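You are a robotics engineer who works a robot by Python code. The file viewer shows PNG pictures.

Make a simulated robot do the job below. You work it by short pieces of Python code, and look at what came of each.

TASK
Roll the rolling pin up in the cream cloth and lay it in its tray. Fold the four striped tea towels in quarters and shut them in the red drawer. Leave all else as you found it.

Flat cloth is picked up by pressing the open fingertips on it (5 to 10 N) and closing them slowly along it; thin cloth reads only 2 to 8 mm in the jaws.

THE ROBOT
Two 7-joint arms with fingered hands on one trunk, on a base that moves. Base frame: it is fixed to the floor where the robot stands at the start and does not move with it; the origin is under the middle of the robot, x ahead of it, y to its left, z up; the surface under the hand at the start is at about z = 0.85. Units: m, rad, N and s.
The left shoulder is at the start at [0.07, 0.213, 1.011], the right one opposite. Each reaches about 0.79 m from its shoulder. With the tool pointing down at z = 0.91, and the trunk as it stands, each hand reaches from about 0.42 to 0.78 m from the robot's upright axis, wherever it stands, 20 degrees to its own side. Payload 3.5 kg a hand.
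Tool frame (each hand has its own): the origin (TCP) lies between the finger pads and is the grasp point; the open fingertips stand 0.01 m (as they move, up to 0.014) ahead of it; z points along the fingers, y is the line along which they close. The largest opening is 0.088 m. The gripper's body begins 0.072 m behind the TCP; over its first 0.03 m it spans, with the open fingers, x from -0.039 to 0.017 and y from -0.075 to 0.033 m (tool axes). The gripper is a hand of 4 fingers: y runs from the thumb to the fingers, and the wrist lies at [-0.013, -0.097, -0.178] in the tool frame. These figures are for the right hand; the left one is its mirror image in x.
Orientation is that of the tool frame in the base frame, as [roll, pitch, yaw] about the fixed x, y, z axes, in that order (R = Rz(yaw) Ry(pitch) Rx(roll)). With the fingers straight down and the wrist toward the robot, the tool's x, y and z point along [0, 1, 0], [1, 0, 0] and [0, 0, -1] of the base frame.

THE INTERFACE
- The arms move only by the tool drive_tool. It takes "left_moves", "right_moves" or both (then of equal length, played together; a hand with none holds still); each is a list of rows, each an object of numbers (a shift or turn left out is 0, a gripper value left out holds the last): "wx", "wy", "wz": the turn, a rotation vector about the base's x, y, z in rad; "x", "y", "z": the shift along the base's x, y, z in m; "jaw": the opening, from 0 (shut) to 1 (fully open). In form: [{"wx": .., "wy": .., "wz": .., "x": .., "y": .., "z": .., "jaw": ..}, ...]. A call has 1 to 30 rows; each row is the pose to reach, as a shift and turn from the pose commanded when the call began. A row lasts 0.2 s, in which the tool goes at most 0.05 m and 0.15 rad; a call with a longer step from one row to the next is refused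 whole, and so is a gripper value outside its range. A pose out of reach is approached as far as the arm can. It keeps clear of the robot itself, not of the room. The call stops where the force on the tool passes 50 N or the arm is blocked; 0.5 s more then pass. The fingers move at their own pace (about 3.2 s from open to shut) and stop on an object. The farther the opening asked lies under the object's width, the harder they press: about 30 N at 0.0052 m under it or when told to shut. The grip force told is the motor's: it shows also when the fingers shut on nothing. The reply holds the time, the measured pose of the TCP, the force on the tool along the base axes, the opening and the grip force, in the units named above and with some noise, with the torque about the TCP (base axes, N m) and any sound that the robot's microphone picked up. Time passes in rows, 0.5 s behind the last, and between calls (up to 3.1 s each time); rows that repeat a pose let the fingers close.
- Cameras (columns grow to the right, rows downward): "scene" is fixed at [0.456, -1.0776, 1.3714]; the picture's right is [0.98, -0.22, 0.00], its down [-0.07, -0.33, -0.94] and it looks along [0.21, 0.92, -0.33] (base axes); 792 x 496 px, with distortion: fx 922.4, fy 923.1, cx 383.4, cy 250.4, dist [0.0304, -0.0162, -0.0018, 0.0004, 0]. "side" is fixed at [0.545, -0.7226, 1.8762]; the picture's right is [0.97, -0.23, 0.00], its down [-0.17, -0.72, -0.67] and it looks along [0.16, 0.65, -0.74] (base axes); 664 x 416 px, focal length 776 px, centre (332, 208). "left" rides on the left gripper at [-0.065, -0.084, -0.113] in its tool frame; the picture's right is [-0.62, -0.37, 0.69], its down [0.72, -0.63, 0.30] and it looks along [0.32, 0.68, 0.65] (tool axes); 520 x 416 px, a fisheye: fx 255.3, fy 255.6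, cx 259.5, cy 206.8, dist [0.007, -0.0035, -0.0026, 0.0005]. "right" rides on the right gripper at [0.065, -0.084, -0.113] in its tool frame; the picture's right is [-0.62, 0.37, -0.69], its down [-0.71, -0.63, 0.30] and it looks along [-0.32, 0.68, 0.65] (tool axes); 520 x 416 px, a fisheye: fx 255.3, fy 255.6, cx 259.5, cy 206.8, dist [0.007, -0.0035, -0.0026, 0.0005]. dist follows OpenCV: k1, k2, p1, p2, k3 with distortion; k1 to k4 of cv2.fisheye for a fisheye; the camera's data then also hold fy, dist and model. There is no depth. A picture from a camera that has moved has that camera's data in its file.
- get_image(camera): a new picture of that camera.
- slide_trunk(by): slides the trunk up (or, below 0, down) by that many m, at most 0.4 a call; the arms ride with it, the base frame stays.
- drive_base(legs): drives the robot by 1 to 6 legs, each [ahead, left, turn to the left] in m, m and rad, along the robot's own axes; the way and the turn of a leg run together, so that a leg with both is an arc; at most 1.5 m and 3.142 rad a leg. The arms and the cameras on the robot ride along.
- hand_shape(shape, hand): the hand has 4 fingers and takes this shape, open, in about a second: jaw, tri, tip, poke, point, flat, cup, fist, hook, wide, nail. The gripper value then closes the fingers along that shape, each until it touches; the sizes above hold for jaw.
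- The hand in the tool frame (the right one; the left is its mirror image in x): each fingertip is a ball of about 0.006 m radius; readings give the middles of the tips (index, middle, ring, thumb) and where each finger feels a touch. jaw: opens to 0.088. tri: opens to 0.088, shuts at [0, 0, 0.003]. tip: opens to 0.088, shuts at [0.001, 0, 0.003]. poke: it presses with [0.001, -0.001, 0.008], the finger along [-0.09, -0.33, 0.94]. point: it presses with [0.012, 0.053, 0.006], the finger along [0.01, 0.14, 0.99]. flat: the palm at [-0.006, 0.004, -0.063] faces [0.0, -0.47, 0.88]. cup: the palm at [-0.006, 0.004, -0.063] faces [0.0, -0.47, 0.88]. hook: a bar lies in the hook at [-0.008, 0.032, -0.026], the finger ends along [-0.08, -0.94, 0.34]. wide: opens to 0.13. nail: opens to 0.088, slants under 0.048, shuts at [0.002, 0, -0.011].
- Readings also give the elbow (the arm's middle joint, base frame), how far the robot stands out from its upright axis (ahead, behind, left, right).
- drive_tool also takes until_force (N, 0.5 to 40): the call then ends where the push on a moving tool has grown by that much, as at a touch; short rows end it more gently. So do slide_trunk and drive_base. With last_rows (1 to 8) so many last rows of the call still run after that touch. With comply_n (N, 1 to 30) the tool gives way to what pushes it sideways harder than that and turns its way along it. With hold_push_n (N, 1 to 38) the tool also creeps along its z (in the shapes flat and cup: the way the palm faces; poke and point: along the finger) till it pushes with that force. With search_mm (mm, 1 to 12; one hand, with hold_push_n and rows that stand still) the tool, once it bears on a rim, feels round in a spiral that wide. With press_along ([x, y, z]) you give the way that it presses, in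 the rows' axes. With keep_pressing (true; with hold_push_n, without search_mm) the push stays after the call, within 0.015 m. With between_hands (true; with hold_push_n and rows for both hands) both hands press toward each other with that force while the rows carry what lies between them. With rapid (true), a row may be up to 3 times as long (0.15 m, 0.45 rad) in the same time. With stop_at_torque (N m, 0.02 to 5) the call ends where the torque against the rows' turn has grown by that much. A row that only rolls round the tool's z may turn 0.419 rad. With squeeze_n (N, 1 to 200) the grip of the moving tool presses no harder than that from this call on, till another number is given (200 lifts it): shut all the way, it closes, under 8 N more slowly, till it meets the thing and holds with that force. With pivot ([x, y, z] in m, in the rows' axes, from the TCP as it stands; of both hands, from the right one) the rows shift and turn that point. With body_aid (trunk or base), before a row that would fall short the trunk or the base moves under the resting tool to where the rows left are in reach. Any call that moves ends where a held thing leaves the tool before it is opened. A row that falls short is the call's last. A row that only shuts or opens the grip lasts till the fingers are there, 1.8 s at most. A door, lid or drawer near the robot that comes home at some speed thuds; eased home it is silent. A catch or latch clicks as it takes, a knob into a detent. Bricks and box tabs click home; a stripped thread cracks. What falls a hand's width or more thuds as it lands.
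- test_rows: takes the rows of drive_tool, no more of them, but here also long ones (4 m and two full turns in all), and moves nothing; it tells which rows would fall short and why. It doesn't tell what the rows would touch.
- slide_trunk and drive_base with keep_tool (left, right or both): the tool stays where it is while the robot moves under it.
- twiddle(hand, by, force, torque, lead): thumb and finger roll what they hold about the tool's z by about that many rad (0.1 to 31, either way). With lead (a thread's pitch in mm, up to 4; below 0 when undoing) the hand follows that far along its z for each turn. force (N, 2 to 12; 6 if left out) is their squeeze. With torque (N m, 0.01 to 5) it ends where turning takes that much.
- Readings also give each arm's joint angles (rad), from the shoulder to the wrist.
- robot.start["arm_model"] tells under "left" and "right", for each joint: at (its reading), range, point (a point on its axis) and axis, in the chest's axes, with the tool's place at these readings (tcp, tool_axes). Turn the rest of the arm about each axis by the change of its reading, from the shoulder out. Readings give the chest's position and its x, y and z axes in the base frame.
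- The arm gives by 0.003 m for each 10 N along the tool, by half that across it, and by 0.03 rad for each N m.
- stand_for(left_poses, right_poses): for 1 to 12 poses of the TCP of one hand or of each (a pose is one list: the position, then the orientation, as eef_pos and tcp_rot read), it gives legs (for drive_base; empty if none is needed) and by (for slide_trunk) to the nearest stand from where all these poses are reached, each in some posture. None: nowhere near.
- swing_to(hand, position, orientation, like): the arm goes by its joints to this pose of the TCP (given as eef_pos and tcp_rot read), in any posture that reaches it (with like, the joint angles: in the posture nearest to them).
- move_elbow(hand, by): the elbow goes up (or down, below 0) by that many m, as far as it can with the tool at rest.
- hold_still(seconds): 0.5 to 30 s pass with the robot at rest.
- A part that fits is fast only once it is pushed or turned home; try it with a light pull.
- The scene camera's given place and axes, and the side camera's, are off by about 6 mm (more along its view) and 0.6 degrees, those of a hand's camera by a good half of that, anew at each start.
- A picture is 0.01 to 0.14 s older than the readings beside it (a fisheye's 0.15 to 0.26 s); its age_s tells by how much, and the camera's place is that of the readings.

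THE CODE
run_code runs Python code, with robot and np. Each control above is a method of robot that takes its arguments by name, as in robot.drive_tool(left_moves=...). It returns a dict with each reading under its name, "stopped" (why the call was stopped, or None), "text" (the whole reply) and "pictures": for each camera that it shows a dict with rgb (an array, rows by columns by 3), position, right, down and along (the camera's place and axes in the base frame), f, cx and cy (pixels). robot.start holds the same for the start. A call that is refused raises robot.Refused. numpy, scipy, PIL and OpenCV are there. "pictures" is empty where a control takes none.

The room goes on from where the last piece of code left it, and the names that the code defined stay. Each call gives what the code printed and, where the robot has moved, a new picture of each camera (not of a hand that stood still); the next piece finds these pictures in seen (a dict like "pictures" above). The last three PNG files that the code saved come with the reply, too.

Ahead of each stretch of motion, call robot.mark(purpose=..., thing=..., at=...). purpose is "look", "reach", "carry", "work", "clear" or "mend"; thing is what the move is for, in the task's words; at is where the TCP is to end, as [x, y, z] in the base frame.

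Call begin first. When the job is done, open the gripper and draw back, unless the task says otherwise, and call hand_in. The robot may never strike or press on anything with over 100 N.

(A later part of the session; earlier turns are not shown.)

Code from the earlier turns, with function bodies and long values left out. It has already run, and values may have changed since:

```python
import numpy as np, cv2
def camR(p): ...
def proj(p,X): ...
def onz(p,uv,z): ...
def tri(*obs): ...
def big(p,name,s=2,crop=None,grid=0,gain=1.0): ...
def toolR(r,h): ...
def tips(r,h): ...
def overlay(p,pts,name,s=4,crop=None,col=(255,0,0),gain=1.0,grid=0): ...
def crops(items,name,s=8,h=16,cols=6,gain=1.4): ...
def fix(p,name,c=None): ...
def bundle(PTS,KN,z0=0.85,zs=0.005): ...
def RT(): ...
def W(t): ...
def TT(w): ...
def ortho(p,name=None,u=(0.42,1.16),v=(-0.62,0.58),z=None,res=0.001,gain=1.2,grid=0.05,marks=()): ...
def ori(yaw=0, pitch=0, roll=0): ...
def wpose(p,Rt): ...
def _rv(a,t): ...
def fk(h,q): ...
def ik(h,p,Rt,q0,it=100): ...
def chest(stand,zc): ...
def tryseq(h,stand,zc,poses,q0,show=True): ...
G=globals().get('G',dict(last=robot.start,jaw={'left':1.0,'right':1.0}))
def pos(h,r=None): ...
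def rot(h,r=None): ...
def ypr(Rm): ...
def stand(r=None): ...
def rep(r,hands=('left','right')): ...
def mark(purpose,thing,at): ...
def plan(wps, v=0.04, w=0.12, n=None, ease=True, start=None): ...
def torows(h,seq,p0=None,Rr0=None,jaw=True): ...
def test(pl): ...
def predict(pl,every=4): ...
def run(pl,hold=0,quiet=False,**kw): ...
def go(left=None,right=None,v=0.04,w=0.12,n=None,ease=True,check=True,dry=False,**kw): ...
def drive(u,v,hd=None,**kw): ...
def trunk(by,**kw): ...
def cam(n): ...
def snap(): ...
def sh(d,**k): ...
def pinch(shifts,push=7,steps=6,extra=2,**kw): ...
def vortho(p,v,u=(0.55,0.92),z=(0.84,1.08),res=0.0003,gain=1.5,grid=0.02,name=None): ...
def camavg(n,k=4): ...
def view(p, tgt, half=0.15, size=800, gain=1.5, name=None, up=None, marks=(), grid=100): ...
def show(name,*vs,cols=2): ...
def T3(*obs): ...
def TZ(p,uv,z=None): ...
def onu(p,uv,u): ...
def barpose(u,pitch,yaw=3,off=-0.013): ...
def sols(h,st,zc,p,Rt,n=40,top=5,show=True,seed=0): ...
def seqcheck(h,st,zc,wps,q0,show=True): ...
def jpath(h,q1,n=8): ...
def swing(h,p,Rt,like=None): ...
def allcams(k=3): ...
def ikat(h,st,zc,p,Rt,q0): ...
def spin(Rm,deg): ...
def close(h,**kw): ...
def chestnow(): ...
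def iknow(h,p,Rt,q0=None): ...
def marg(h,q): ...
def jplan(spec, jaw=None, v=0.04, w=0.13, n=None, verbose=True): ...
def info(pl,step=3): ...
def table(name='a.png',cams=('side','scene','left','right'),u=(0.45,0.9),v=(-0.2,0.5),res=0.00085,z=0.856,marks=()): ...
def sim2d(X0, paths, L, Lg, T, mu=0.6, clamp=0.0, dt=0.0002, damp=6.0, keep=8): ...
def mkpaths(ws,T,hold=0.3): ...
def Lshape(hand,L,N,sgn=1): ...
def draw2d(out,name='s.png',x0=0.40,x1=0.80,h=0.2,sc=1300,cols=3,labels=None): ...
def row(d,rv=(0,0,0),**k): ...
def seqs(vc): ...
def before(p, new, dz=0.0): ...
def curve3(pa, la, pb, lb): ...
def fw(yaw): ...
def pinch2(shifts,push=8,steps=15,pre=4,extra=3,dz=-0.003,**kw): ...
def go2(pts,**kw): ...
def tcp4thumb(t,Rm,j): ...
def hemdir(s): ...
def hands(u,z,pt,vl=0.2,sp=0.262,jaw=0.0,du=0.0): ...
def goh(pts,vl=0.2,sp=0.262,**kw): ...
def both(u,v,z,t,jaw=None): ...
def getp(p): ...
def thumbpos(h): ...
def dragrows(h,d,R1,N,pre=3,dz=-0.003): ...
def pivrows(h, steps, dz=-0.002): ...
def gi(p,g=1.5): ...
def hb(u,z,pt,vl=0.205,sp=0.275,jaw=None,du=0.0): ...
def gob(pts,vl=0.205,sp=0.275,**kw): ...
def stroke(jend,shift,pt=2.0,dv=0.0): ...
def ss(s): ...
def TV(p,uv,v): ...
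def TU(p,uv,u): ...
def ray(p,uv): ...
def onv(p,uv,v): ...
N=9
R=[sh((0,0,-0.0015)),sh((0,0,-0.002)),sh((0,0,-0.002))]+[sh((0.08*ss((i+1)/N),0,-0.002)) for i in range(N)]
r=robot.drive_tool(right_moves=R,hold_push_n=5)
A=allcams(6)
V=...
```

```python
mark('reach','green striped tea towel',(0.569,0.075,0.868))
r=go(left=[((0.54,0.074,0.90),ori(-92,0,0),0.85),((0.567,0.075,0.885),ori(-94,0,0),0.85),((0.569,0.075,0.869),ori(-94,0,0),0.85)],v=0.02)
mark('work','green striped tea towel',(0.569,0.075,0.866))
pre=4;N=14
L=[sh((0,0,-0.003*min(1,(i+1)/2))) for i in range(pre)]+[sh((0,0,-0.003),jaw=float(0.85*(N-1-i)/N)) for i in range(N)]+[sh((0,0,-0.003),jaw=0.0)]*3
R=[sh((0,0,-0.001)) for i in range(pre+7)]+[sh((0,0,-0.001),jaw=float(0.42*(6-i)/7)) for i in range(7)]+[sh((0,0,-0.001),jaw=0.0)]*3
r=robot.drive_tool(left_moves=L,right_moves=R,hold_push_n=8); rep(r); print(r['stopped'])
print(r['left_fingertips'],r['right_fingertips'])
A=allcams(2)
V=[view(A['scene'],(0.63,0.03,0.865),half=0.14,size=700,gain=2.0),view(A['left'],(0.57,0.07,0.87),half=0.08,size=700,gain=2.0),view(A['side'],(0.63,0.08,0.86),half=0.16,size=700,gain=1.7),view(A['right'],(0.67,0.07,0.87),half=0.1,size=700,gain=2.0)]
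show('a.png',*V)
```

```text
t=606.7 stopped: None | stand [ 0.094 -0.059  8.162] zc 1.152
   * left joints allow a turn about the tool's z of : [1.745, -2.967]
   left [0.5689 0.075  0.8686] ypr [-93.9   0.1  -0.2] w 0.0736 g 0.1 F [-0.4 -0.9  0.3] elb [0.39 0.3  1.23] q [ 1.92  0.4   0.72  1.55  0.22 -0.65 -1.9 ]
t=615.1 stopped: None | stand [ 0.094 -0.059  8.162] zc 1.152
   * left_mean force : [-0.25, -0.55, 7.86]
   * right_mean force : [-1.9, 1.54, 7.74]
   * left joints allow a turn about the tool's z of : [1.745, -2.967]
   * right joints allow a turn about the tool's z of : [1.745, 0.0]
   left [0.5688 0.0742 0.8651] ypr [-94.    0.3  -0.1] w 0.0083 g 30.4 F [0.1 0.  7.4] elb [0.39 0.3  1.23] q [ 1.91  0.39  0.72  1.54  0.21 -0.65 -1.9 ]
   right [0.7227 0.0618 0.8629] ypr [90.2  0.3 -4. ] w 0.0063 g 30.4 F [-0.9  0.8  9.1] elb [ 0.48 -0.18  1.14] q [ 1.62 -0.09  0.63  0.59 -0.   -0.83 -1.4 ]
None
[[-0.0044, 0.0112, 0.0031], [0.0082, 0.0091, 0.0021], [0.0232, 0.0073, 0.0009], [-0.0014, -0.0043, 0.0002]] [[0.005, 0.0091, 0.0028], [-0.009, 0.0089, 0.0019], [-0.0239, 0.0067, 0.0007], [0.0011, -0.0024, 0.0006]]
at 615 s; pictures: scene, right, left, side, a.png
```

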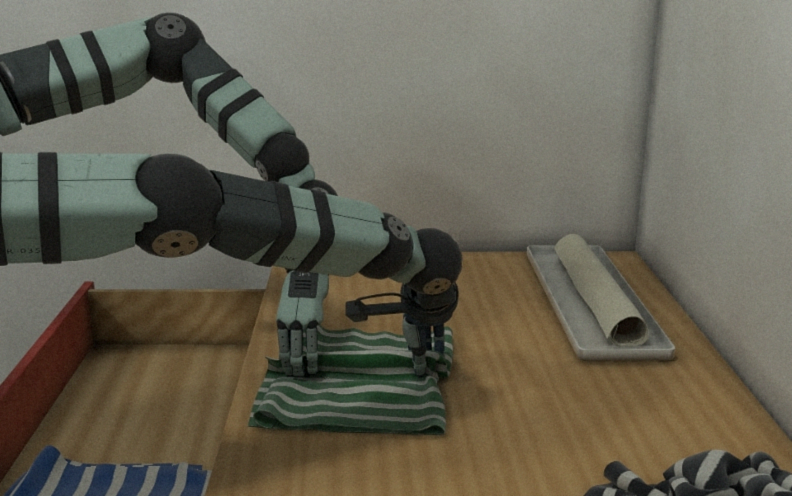

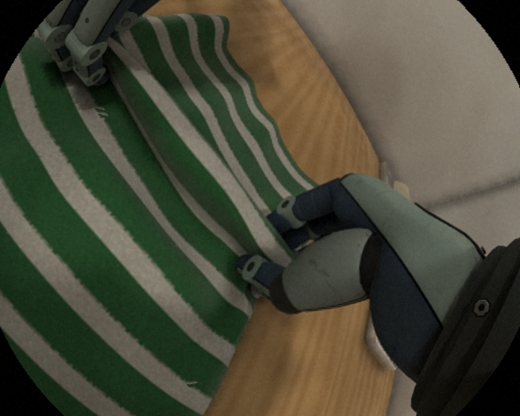

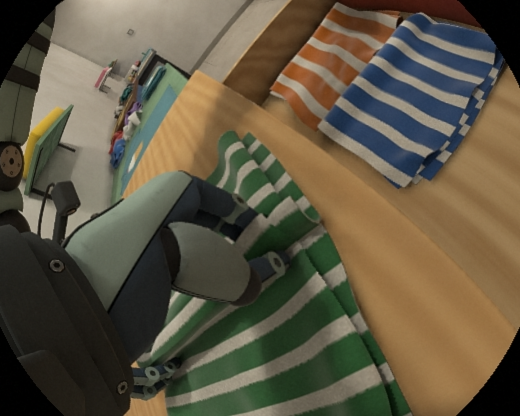

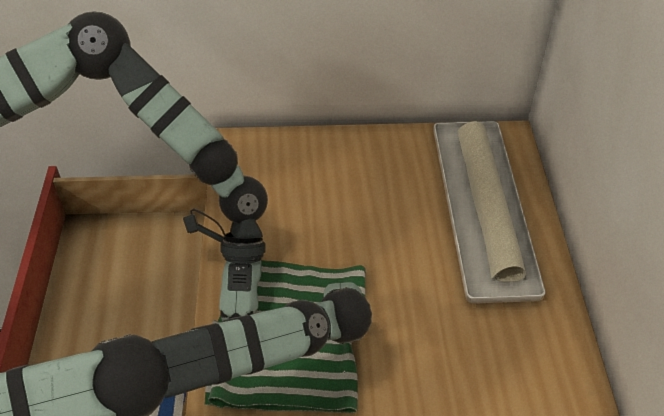

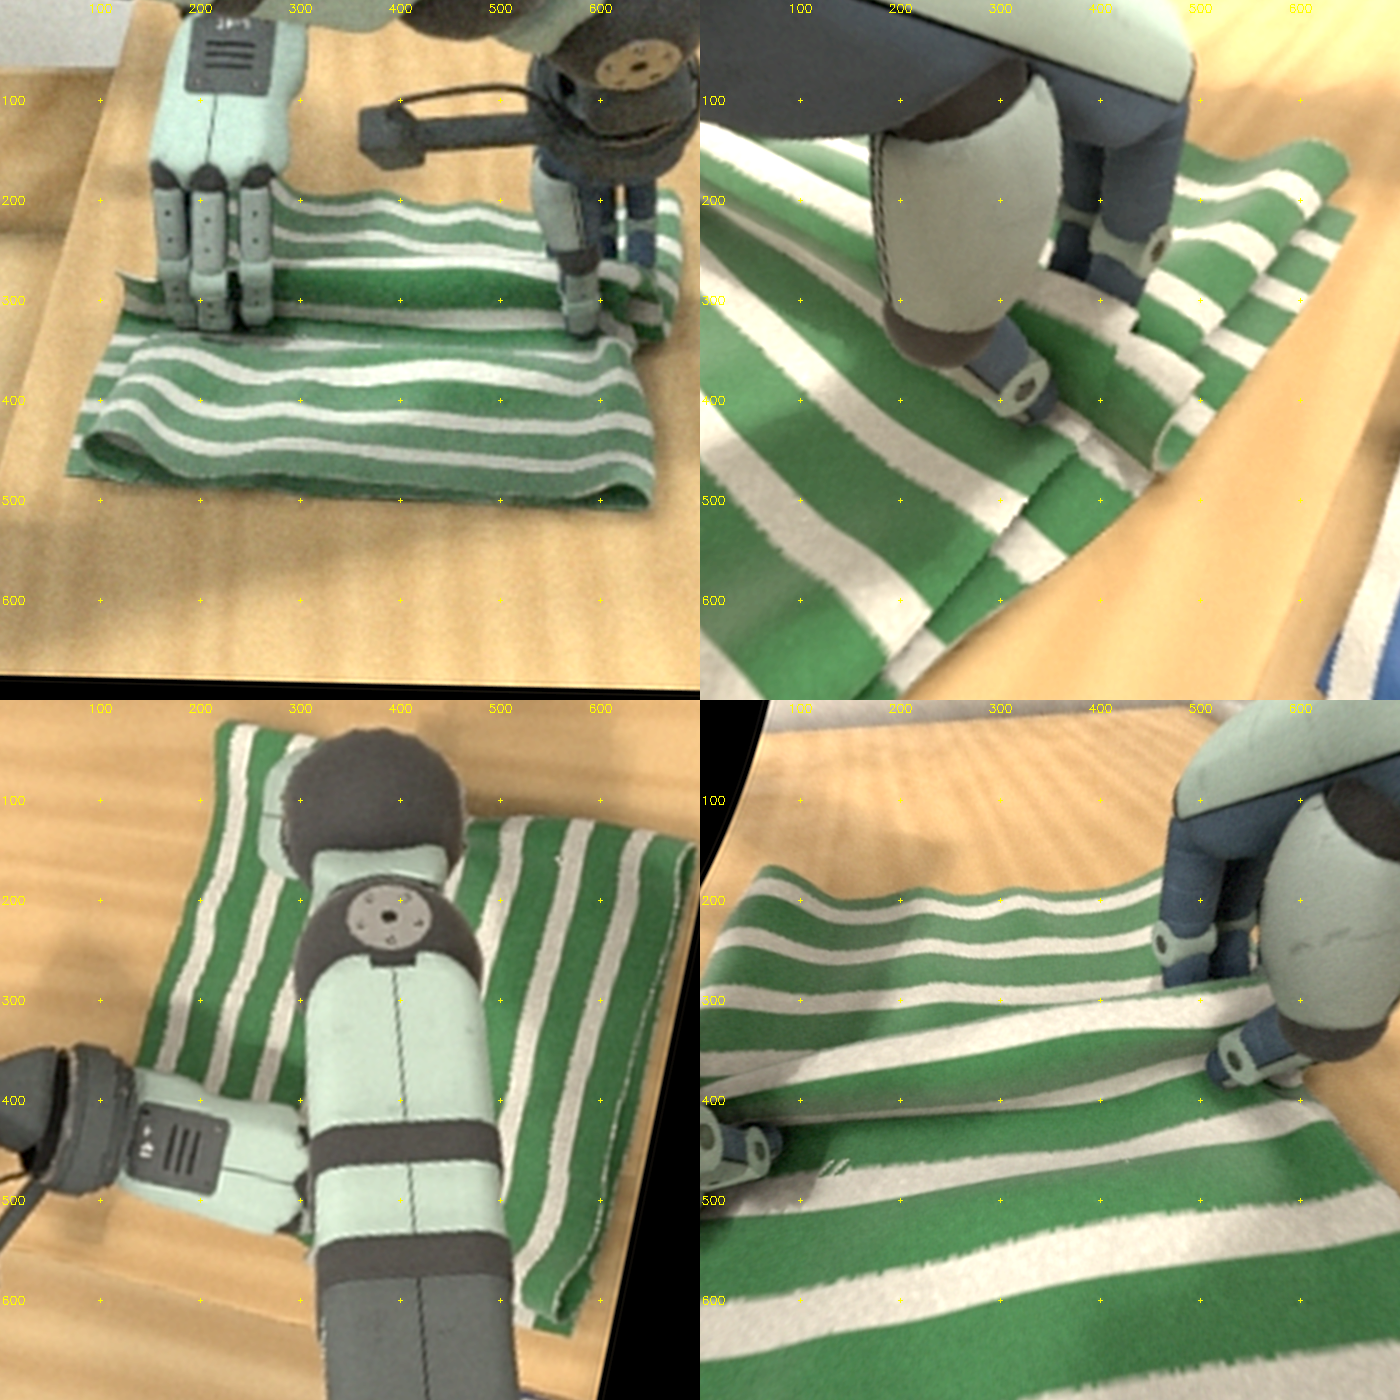

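```python
G['jaw']={'left':0.0,'right':0.0}
table('b.png',u=(0.17,0.53),v=(-0.32,0.46),res=0.0011,z=0.737,cams=('side','left'))
qL=G['last']['left_joint angles']; qR=G['last']['right_joint angles']
D=0.154; vE=0.13; U=0.28
lay=[(U+0.012,vE+0.21,1.045,4),(U+0.012,vE+0.217,0.95,12),(U+0.011,vE+0.212,0.885,22),(U+0.01,vE+0.192,0.868,24),(U+0.008,vE+0.15,0.858,24),(U+0.006,vE+0.11,0.848,21),(U+0.004,vE+0.065,0.83,16),(U+0.002,vE+0.024,0.802,12),(U,vE,0.768,10)]
for st,zc in [((-0.07,0.10,8),1.153),((-0.06,0.08,8),1.153),((-0.06,0.08,8),1.2),((-0.05,0.06,8),1.153)]:
    for i,h in enumerate(('left','right')):
        seqcheck(h,st,zc,[both(*p)[i][:2] for p in lay],qL if i==0 else qR)
```

```text
left (-0.07, 0.1, 8) 1.153 err 0.0002 margin 0.32 (j1) elbow max v 0.54 end q [ 1.75  0.13  0.76  1.85  0.3  -0.01 -1.65] [0.26 0.38 1.18]
   right (-0.07, 0.1, 8) 1.153 err 0.0002 margin 0.23 (j2) elbow max v 0.01 end q [ 1.63  0.33  0.55  1.38 -0.26 -0.36 -1.61] [ 0.32 -0.14  1.15]
   left (-0.06, 0.08, 8) 1.153 err 0.0002 margin 0.26 (j1) elbow max v 0.53 end q [ 1.76  0.19  0.74  1.92  0.29  0.02 -1.68] [0.26 0.38 1.19]
   right (-0.06, 0.08, 8) 1.153 err 0.0002 margin 0.18 (j2) elbow max v 0.00 end q [ 1.63  0.29  0.56  1.41 -0.25 -0.31 -1.59] [ 0.33 -0.15  1.15]
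   left (-0.06, 0.08, 8) 1.2 err 0.0002 margin 0.37 (j1) elbow max v 0.53 end q [ 1.62  0.17  0.71  1.8   0.26  0.04 -1.76] [0.26 0.37 1.19]
   right (-0.06, 0.08, 8) 1.2 err 0.0002 margin 0.18 (j2) elbow max v 0.00 end q [ 1.49  0.25  0.55  1.25 -0.3  -0.33 -1.6 ] [ 0.33 -0.14  1.15]
   left (-0.05, 0.06, 8) 1.153 err 0.0002 margin 0.20 (j1) elbow max v 0.51 end q [ 1.77  0.25  0.71  1.97  0.28  0.04 -1.73] [0.27 0.38 1.19]
   right (-0.05, 0.06, 8) 1.153 err 0.0002 margin 0.12 (j2) elbow max v -0.00 end q [ 1.64  0.25  0.57  1.43 -0.24 -0.27 -1.56] [ 0.34 -0.16  1.15]
at 615 s; pictures: b.png
```

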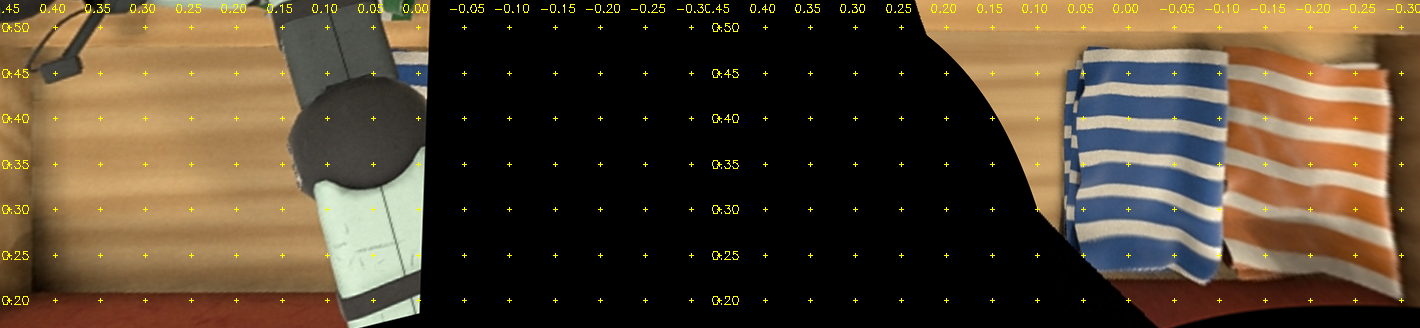

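```python
vE=0.122
def mklay(vE,U,sg=-1,tend=10,k=1.0):
    return [(U+du,vE-sg*dv*k,z,-sg*t) for du,dv,z,t in [(0.012,0.205,1.045,4),(0.012,0.217,0.95,12),(0.011,0.212,0.885,22),(0.01,0.192,0.868,24),(0.008,0.15,0.858,24),(0.006,0.11,0.848,21),(0.004,0.065,0.83,16),(0.002,0.024,0.802,12),(0,0,0.768,tend)]]
lay=mklay(vE,U)
for st,zc in [((-0.06,0.0,8),1.153),((-0.06,0.0,20),1.153),((-0.1,0.02,15),1.153),((-0.12,0.05,8),1.153),((-0.06,0.04,20),1.153),((-0.06,0.0,30),1.153),((-0.1,0.0,20),1.2)]:
    for i,h in enumerate(('left','right')):
        seqcheck(h,st,zc,[both(*p)[i][:2] for p in lay],qL if i==0 else qR)
```

```text
left (-0.06, 0.0, 8) 1.153 err 0.0002 margin 0.18 (j1) elbow max v 0.45 end q [ 1.8   0.38  0.63  1.98  0.25 -0.04 -1.85] [0.24 0.35 1.2 ]
   right (-0.06, 0.0, 8) 1.153 err 0.0291 margin 0.04 (j2) elbow max v -0.04 end q [ 1.48  0.23  0.92  1.27  0.09 -0.3  -1.72] [ 0.33 -0.2   1.11]
   left (-0.06, 0.0, 20) 1.153 err 0.0002 margin 0.46 (j1) elbow max v 0.43 end q [ 1.78  0.12  0.7   1.79  0.25 -0.18 -1.85] [0.2  0.34 1.19]
   right (-0.06, 0.0, 20) 1.153 err 0.0002 margin 0.27 (j2) elbow max v -0.03 end q [ 1.66  0.4   0.55  1.51 -0.24 -0.15 -1.53] [ 0.37 -0.18  1.15]
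   left (-0.1, 0.02, 15) 1.153 err 0.0002 margin 0.48 (j1) elbow max v 0.44 end q [ 1.76  0.13  0.7   1.69  0.26 -0.23 -1.81] [0.19 0.34 1.19]
   right (-0.1, 0.02, 15) 1.153 err 0.0002 margin 0.08 (j2) elbow max v 0.01 end q [ 1.59  0.31  0.61  1.25 -0.22 -0.36 -1.53] [ 0.32 -0.17  1.13]
   left (-0.12, 0.05, 8) 1.153 err 0.0002 margin 0.42 (j1) elbow max v 0.47 end q [ 1.76  0.19  0.71  1.7   0.27 -0.19 -1.75] [0.2  0.35 1.19]
   right (-0.12, 0.05, 8) 1.153 err 0.0209 margin 0.04 (j2) elbow max v 0.01 end q [ 1.5   0.2   0.7   1.01 -0.16 -0.55 -1.58] [ 0.27 -0.15  1.11]
   left (-0.06, 0.04, 20) 1.153 err 0.0002 margin 0.43 (j2) elbow max v 0.47 end q [ 1.75  0.03  0.75  1.76  0.28 -0.15 -1.77] [0.21 0.35 1.19]
   right (-0.06, 0.04, 20) 1.153 err 0.0002 margin 0.35 (j2) elbow max v -0.01 end q [ 1.69  0.5   0.5   1.58 -0.27 -0.17 -1.6 ] [ 0.37 -0.17  1.16]
   left (-0.06, 0.0, 30) 1.153 err 0.0001 margin 0.31 (j2) elbow max v 0.44 end q [ 1.76 -0.09  0.73  1.62  0.25 -0.31 -1.86] [0.17 0.32 1.19]
   right (-0.06, 0.0, 30) 1.153 err 0.0002 margin 0.37 (j2) elbow max v 0.02 end q [ 1.72  0.64  0.46  1.68 -0.28 -0.07 -1.59] [ 0.4  -0.17  1.16]
   left (-0.1, 0.0, 20) 1.2 err 0.0002 margin 0.44 (j2) elbow max v 0.42 end q [ 1.62  0.03  0.67  1.5   0.23 -0.29 -1.91] [0.17 0.32 1.19]
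   right (-0.1, 0.0, 20) 1.2 err 0.0002 margin 0.19 (j2) elbow max v -0.01 end q [ 1.46  0.33  0.59  1.16 -0.28 -0.32 -1.52] [ 0.33 -0.16  1.15]
at 615 s; pictures: none, as the robot has not moved
```

```python
NS=(-0.06,0.0,20)
pn=before((0.30,0.27,1.045),NS); pf=before((0.30+D,0.27,1.045),NS); print(pn,pf)
mark('carry','green striped tea towel',pn)
r=go(left=[((0.568,0.076,0.90),ori(-94,0,0),None),((0.55,0.09,0.99),ori(-97,0,0),None),(pn,ori(-102,0,0),None)],
     right=[((0.722,0.063,0.898),ori(88,0,-4),None),((0.703,0.07,0.988),ori(83,0,-3),None),(tuple(np.array(pf)-[0,0,0.002]),ori(78,0,0),None)],v=0.022)
A=allcams(2)
V=[view(A['scene'],(0.58,0.1,0.96),half=0.17,size=700,gain=2.0),view(A['left'],(0.5,0.12,0.96),half=0.14,size=700,gain=2.0),view(A['side'],(0.58,0.1,0.96),half=0.17,size=700,gain=1.7),view(A['right'],(0.58,0.1,0.96),half=0.14,size=700,gain=2.0)]
show('a.png',*V)
```

```text
(np.float64(0.5016962273963043), np.float64(0.13149802692490903), 1.045) (np.float64(0.6524210251945499), np.float64(0.0999063297771141), 1.045)
t=617.7 stopped: None | stand [ 0.094 -0.059  8.162] zc 1.153
   * left joints allow a turn about the tool's z of : [1.571, -3.665]
   * right joints allow a turn about the tool's z of : [1.222, -0.698]
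   left [0.5022 0.1329 1.0407] ypr [-102.    -0.1   -0.3] w 0.0063 g 29.9 F [-0.  -0.8  0.4] elb [0.29 0.34 1.33] q [ 2.45  0.62  0.67  1.82  0.38 -0.99 -1.93]
   right [0.6519 0.0997 1.0364] ypr [77.7 -0.6  0.2] w 0.0033 g 29.7 F [-0.7  0.8 -0.6] elb [ 0.45 -0.2   1.3 ] q [ 2.17 -0.    0.79  1.19  0.2  -0.66 -1.01]
at 619 s; pictures: scene, right, left, side, a.png
```

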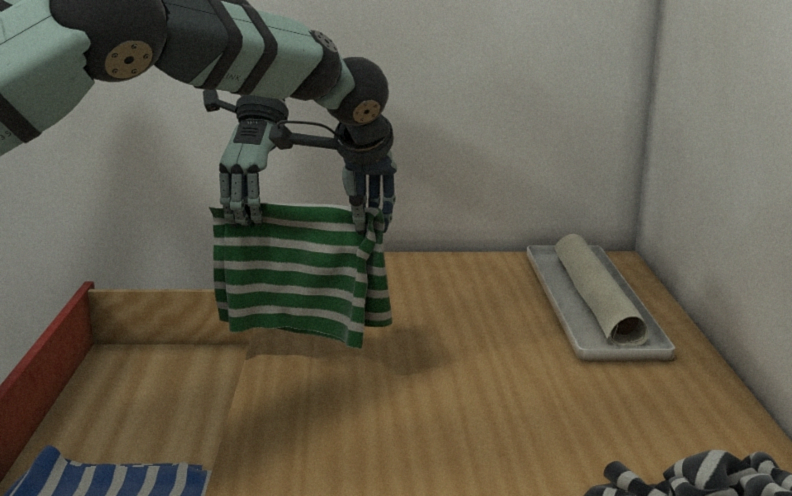

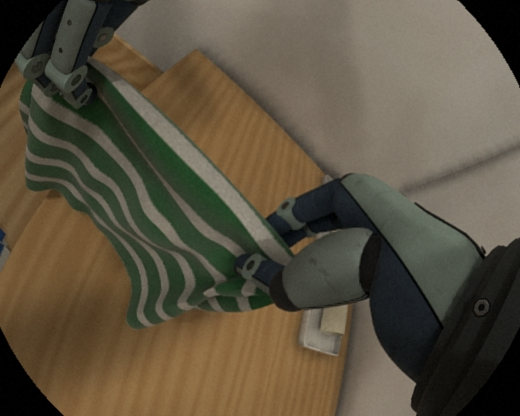

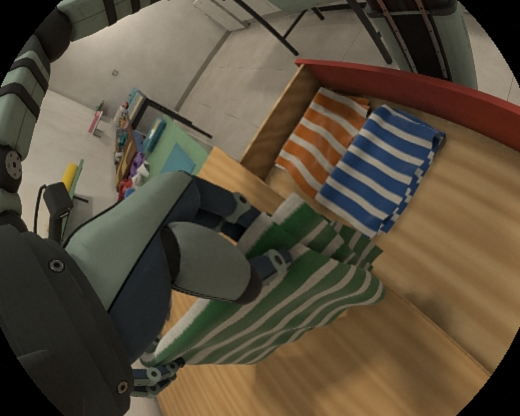

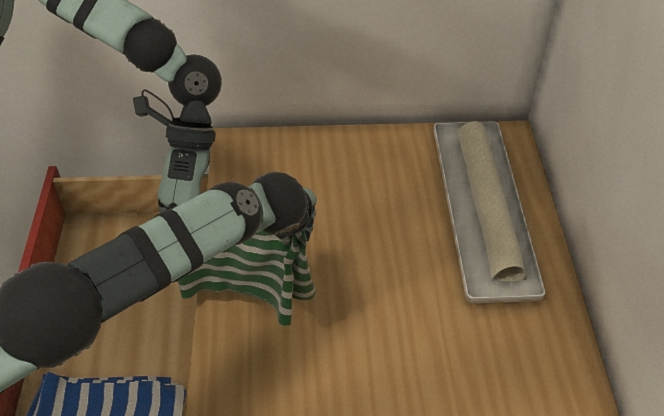

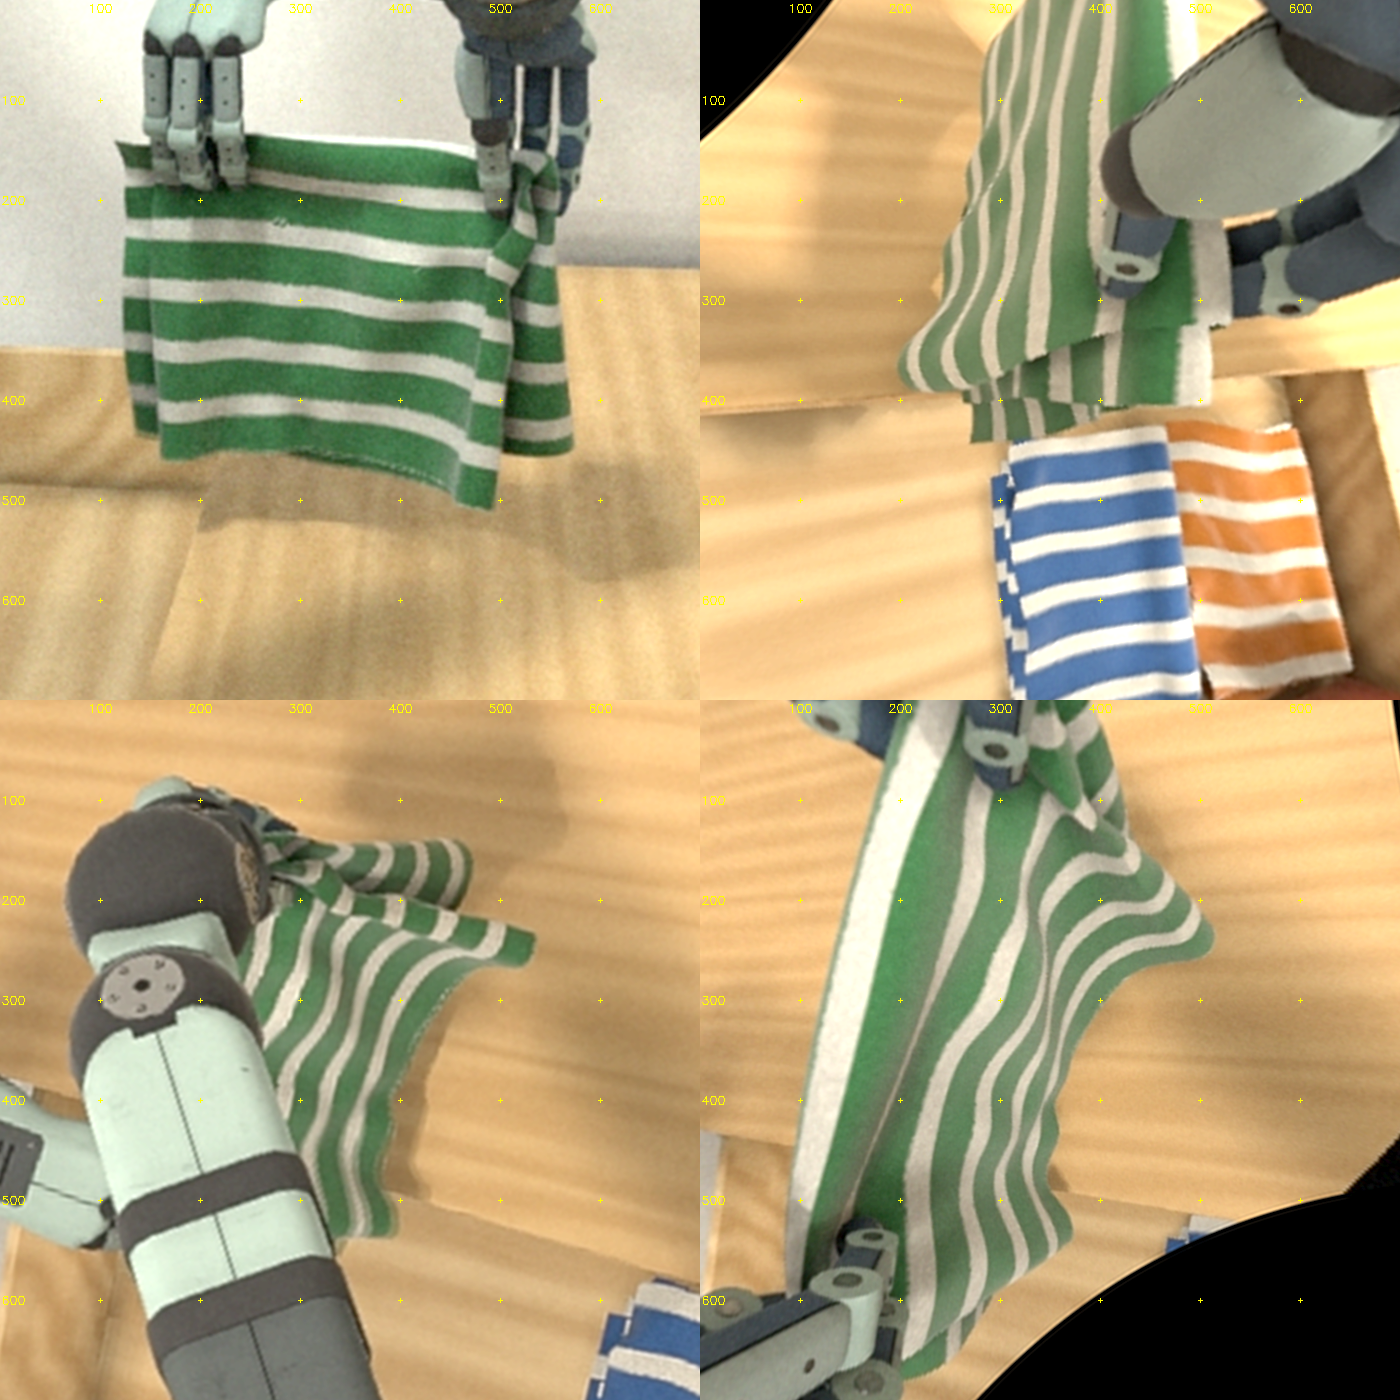

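```python
mark('carry','green striped tea towel',(0.30,0.27,1.045))
drive(*NS)
A=allcams(3)
V=[view(A['scene'],(0.38,0.27,0.96),half=0.17,size=700,gain=2.0),view(A['left'],(0.3,0.27,0.96),half=0.14,size=700,gain=2.0),view(A['side'],(0.38,0.27,0.96),half=0.17,size=700,gain=1.7),view(A['right'],(0.39,0.27,0.96),half=0.14,size=700,gain=2.0)]
show('a.png',*V)
```

```text
t=621.3 stopped: None | stand [-0.052 -0.002 19.908] zc 1.153
   left [0.3028 0.2693 1.0407] ypr [-90.4  -0.2   0. ] w 0.0063 g 29.7 F [ 0.4 -0.8 -0.3] elb [0.05 0.43 1.33] q [ 2.45  0.62  0.67  1.82  0.38 -0.98 -1.93]
   right [0.4552 0.2674 1.0367] ypr [89.4 -0.4  0. ] w 0.0033 g 30.5 F [-1.1  0.3 -0.8] elb [ 0.31 -0.07  1.3 ] q [ 2.17  0.    0.78  1.2   0.2  -0.65 -1.02]
at 623 s; pictures: scene, right, left, side, a.png
```

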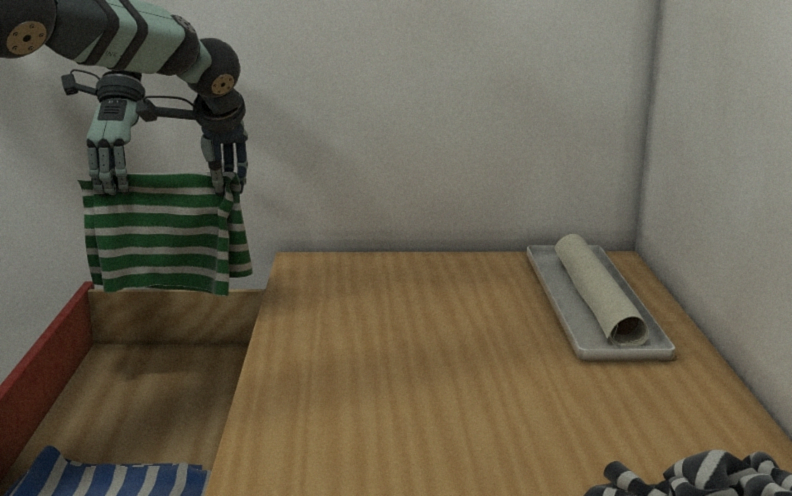

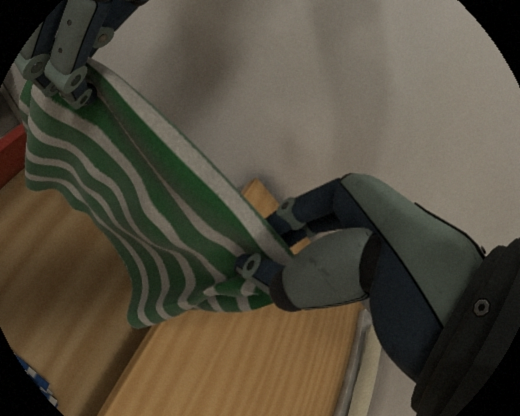

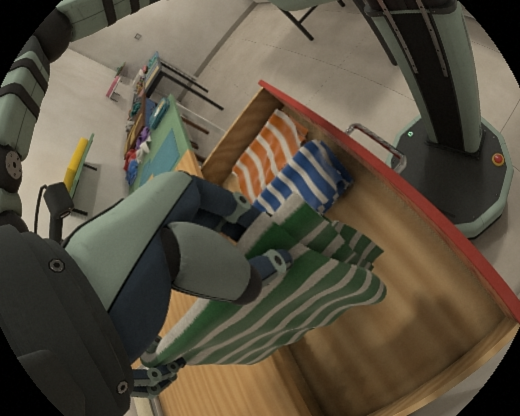

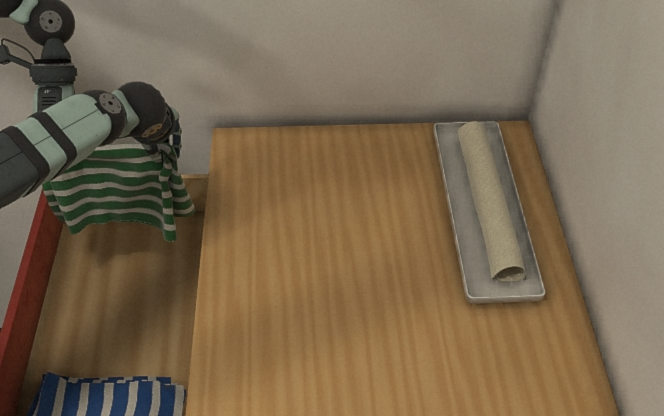

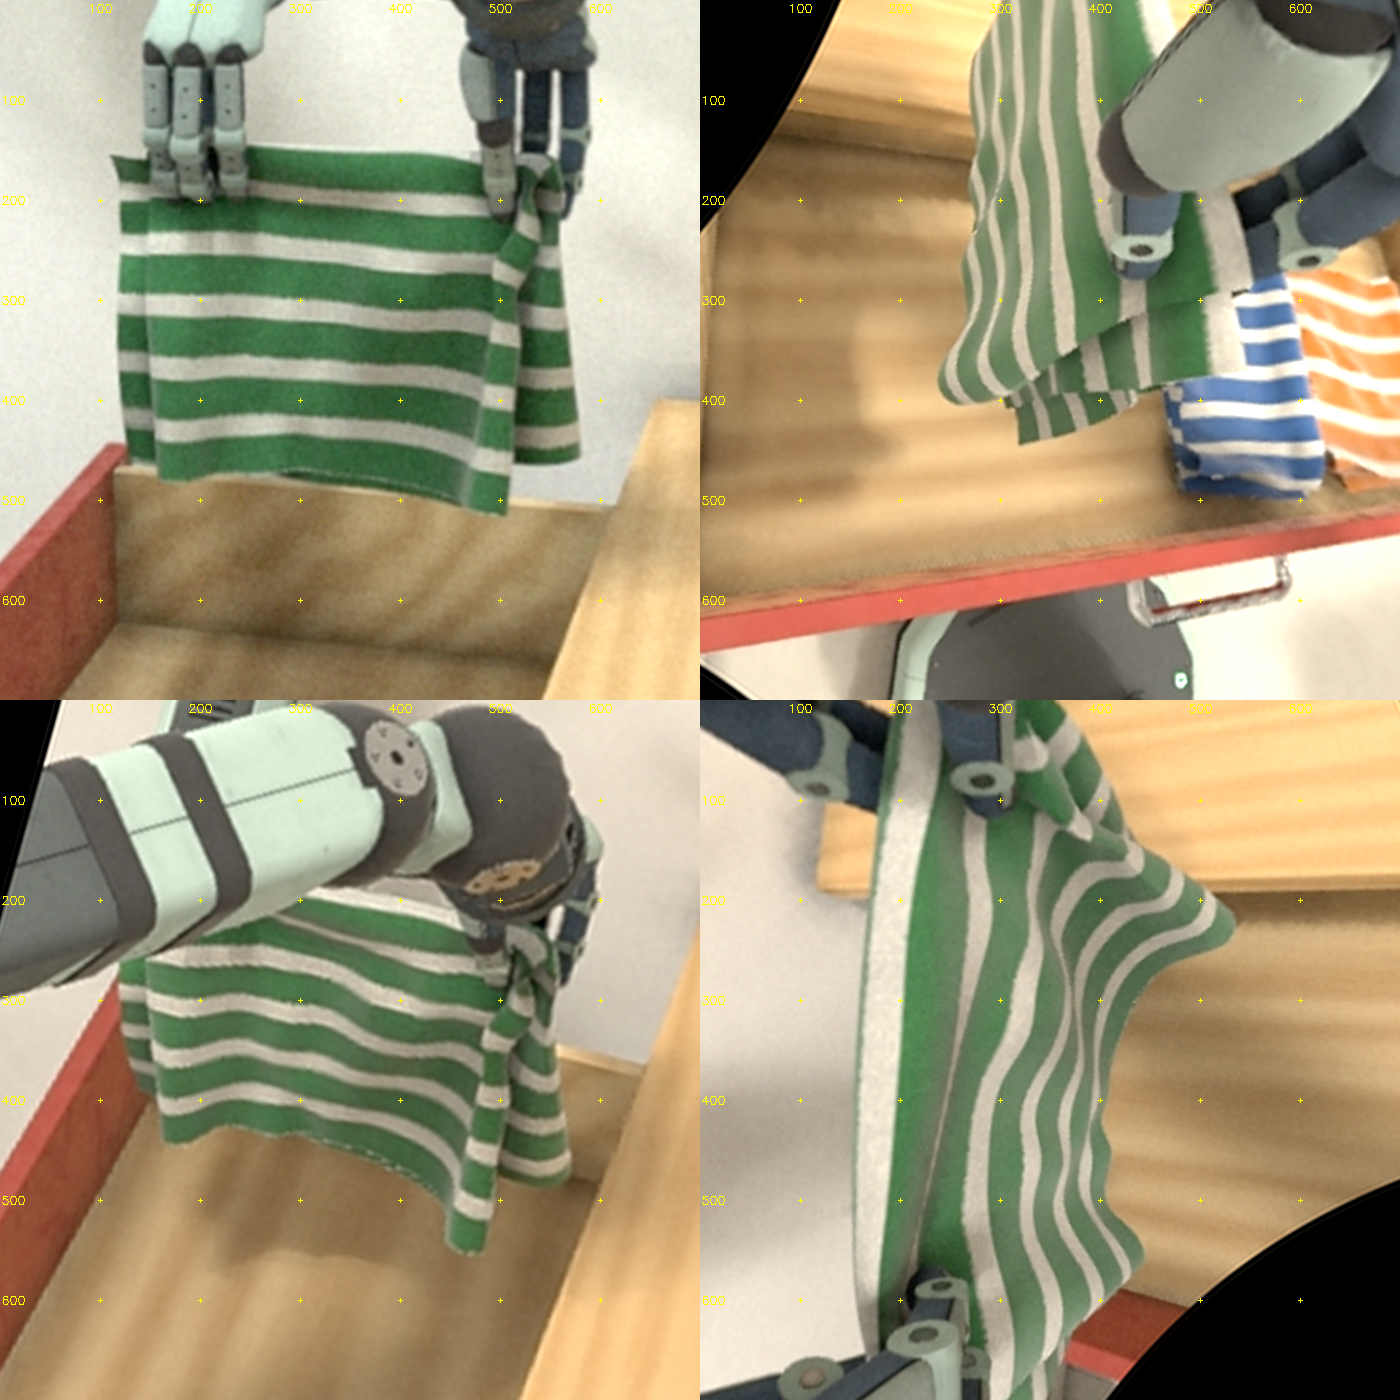

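```python
print('far -v',T3((V[0],(488,513)),(V[2],(467,552))))
print('far +v',T3((V[0],(560,460)),(V[2],(552,483))))
print('near -v',T3((V[0],(160,480)),(V[2],(165,442))))
print('near low',T3((V[0],(128,463)),(V[2],(140,390))))
print('mid -v',T3((V[0],(300,472)),(V[2],(300,437))))
print('top near',T3((V[0],(110,155)),(V[1],(543,372))))
```

```text
far -v (array([0.4597, 0.2114, 0.9044]), [0.0001, 0.0001])
far +v (array([0.4873, 0.257 , 0.9162]), [0.0011, 0.0011])
near -v (array([0.2929, 0.2375, 0.8969]), [0.0004, 0.0004])
near low (array([0.265 , 0.2727, 0.8906]), [0.0, 0.0])
mid -v (array([0.3565, 0.2625, 0.8973]), [0.0002, 0.0002])
top near (array([0.2649, 0.2598, 1.0532]), [0.0006, 0.0006])
at 623 s; pictures: none, as the robot has not moved
```

```python
U=0.273; vE=0.122; D=0.153
lay=mklay(vE,U)
mark('carry','green striped tea towel',(U,vE,0.768))
r=go2([(U+0.018,0.32,0.99,10),(U+0.013,vE+0.217,0.93,20),(U+0.011,vE+0.212,0.888,25),(U+0.01,vE+0.192,0.87,26),(U+0.008,vE+0.15,0.86,25),(U+0.006,vE+0.11,0.85,22)],v=0.022,w=0.09)
A=allcams(2)
V=[view(A['scene'],(0.36,0.25,0.8),half=0.17,size=700,gain=2.0),view(A['left'],(0.3,0.26,0.77),half=0.13,size=700,gain=2.0),view(A['side'],(0.36,0.25,0.78),half=0.17,size=700,gain=1.7),view(A['right'],(0.38,0.25,0.77),half=0.13,size=700,gain=2.0)]
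show('a.png',*V)
```

```text
t=626.9 stopped: None | stand [-0.052 -0.002 19.908] zc 1.153
   * left joints allow a turn about the tool's z of : [1.222, -1.222]
   * right joints allow a turn about the tool's z of : [1.222, -2.618]
   left [0.2787 0.2328 0.8502] ypr [-90.  -22.2   0. ] w 0.0063 g 30.2 F [ 0.  -0.5  0.4] elb [0.16 0.37 1.29] q [ 2.13  0.26  0.6   2.    0.4  -0.29 -1.86]
   right [0.4321 0.2323 0.851 ] ypr [89.8 22.2 -0. ] w 0.003 g 30.5 F [-1.2  0.5 -0.7] elb [ 0.38 -0.14  1.17] q [ 1.72  0.27  0.67  1.49 -0.32 -0.09 -1.39]
at 627 s; pictures: scene, right, left, side, a.png
```

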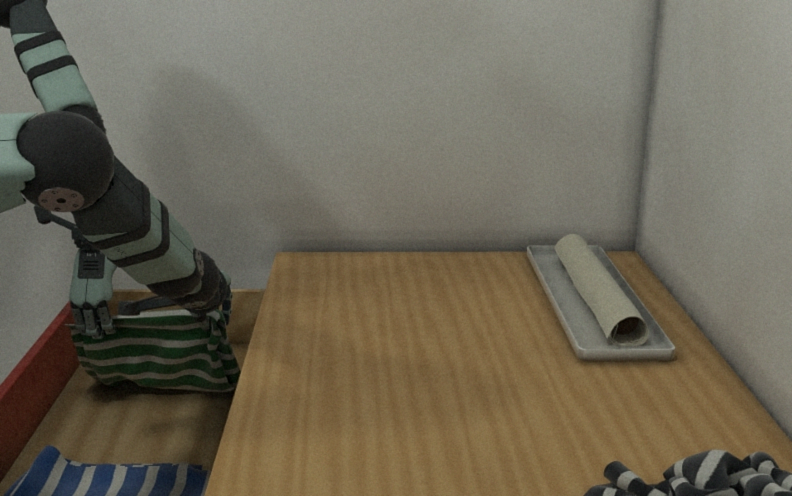

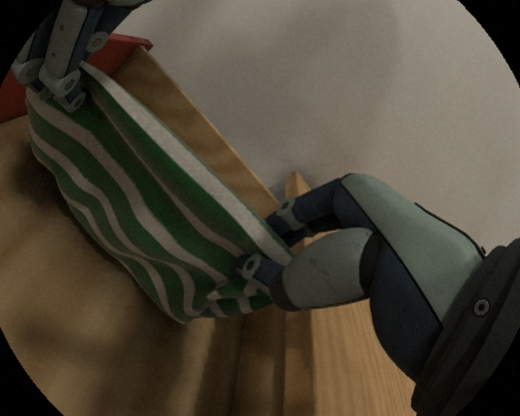

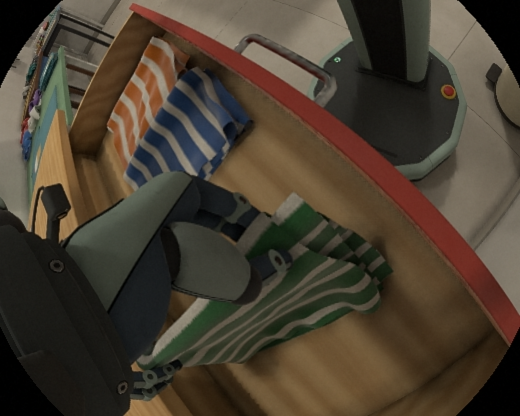

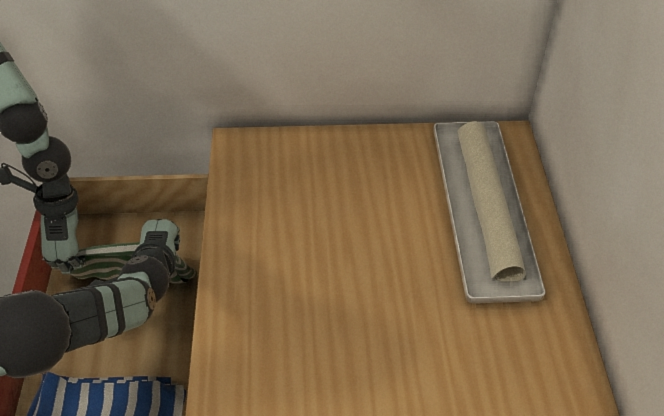

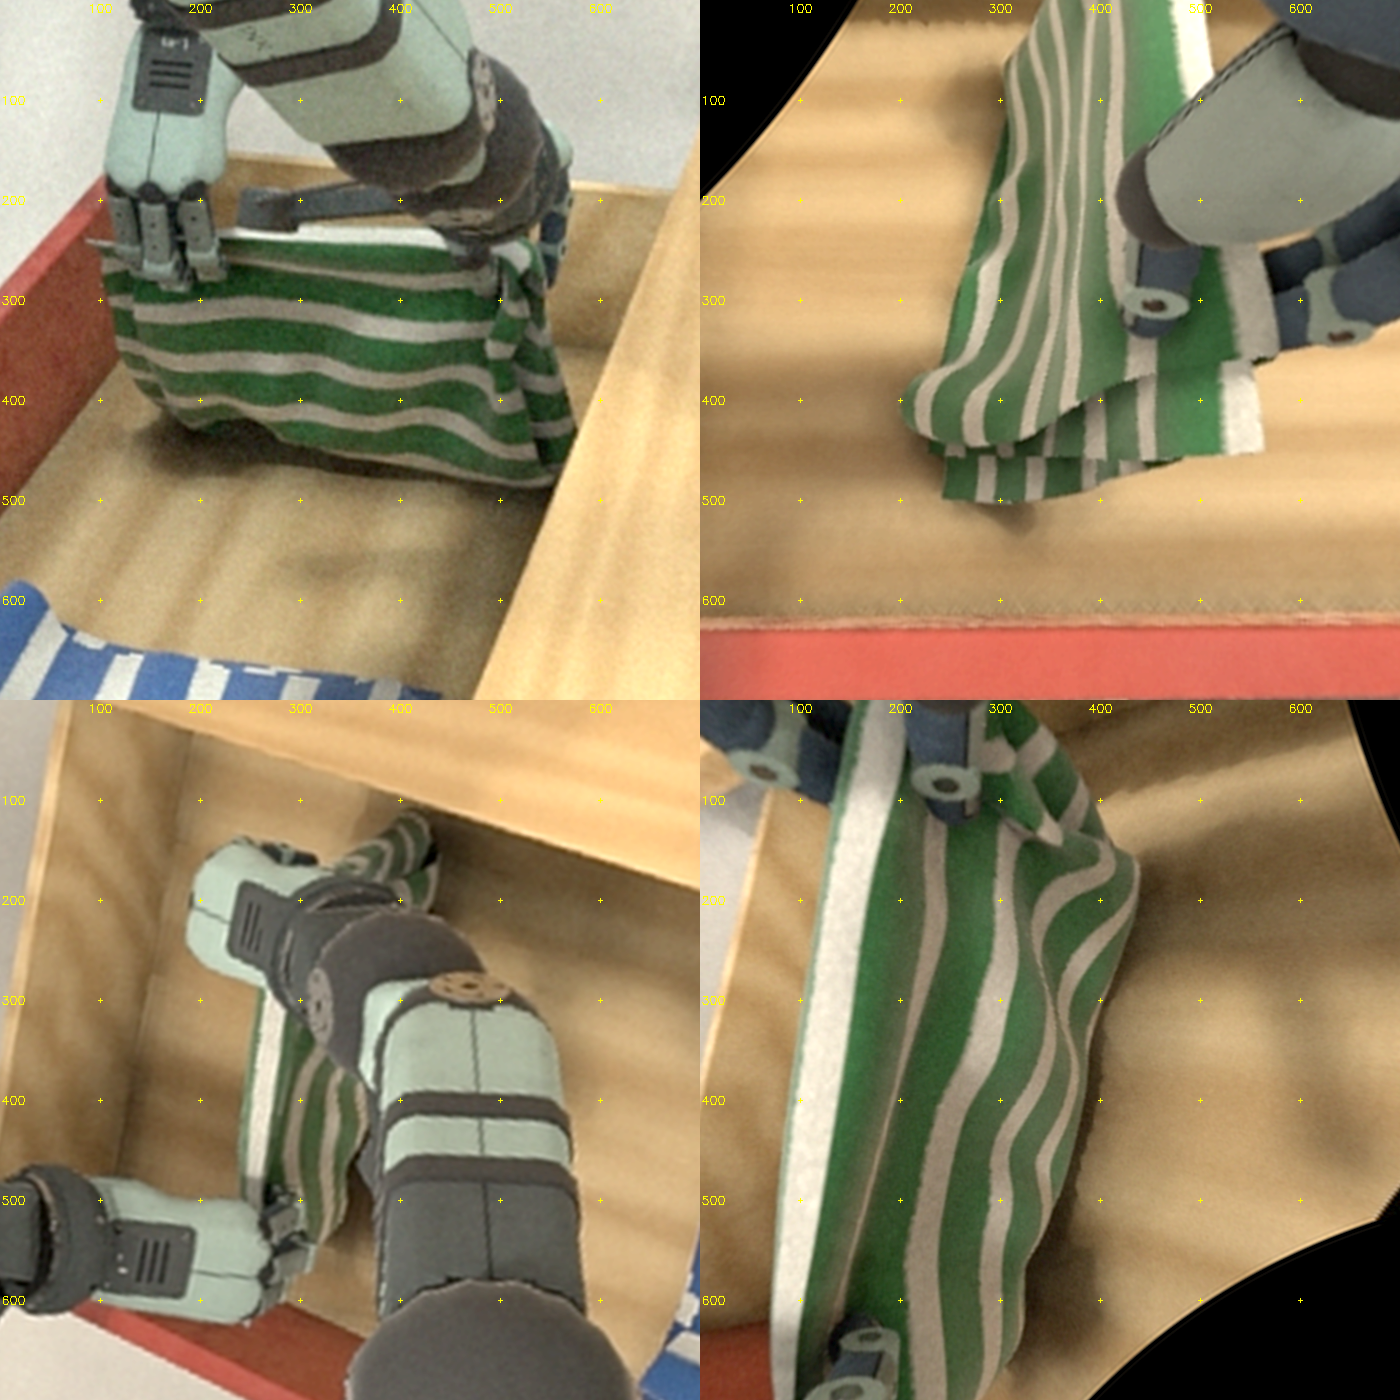

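```python
r=go2([(U+0.004,vE+0.065,0.831,17),(U+0.002,vE+0.024,0.803,13),(U,vE,0.77,10)],v=0.018,w=0.09)
A=allcams(2)
V=[view(A['scene'],(0.36,0.17,0.77),half=0.17,size=700,gain=2.0),view(A['left'],(0.31,0.19,0.74),half=0.13,size=700,gain=2.0),view(A['side'],(0.36,0.18,0.75),half=0.17,size=700,gain=1.7),view(A['right'],(0.38,0.15,0.75),half=0.13,size=700,gain=2.0)]
show('a.png',*V)
```

```text
t=629.3 stopped: None | stand [-0.052 -0.002 19.908] zc 1.153
   * left joints allow a turn about the tool's z of : [1.222, -1.222]
   * right joints allow a turn about the tool's z of : [1.222, -2.967]
   left [0.2732 0.1211 0.77  ] ypr [-90.1 -10.   -0.1] w 0.0063 g 30.1 F [ 0.4 -0.7  0.6] elb [0.21 0.34 1.2 ] q [ 1.8   0.13  0.69  1.87  0.25 -0.13 -1.83]
   right [0.4255 0.1212 0.7693] ypr [90.   9.7  0.1] w 0.003 g 29.6 F [-1.1  0.8 -0.3] elb [ 0.38 -0.17  1.16] q [ 1.7   0.38  0.5   1.6  -0.27 -0.09 -1.52]
at 629 s; pictures: scene, right, left, side, a.png
```

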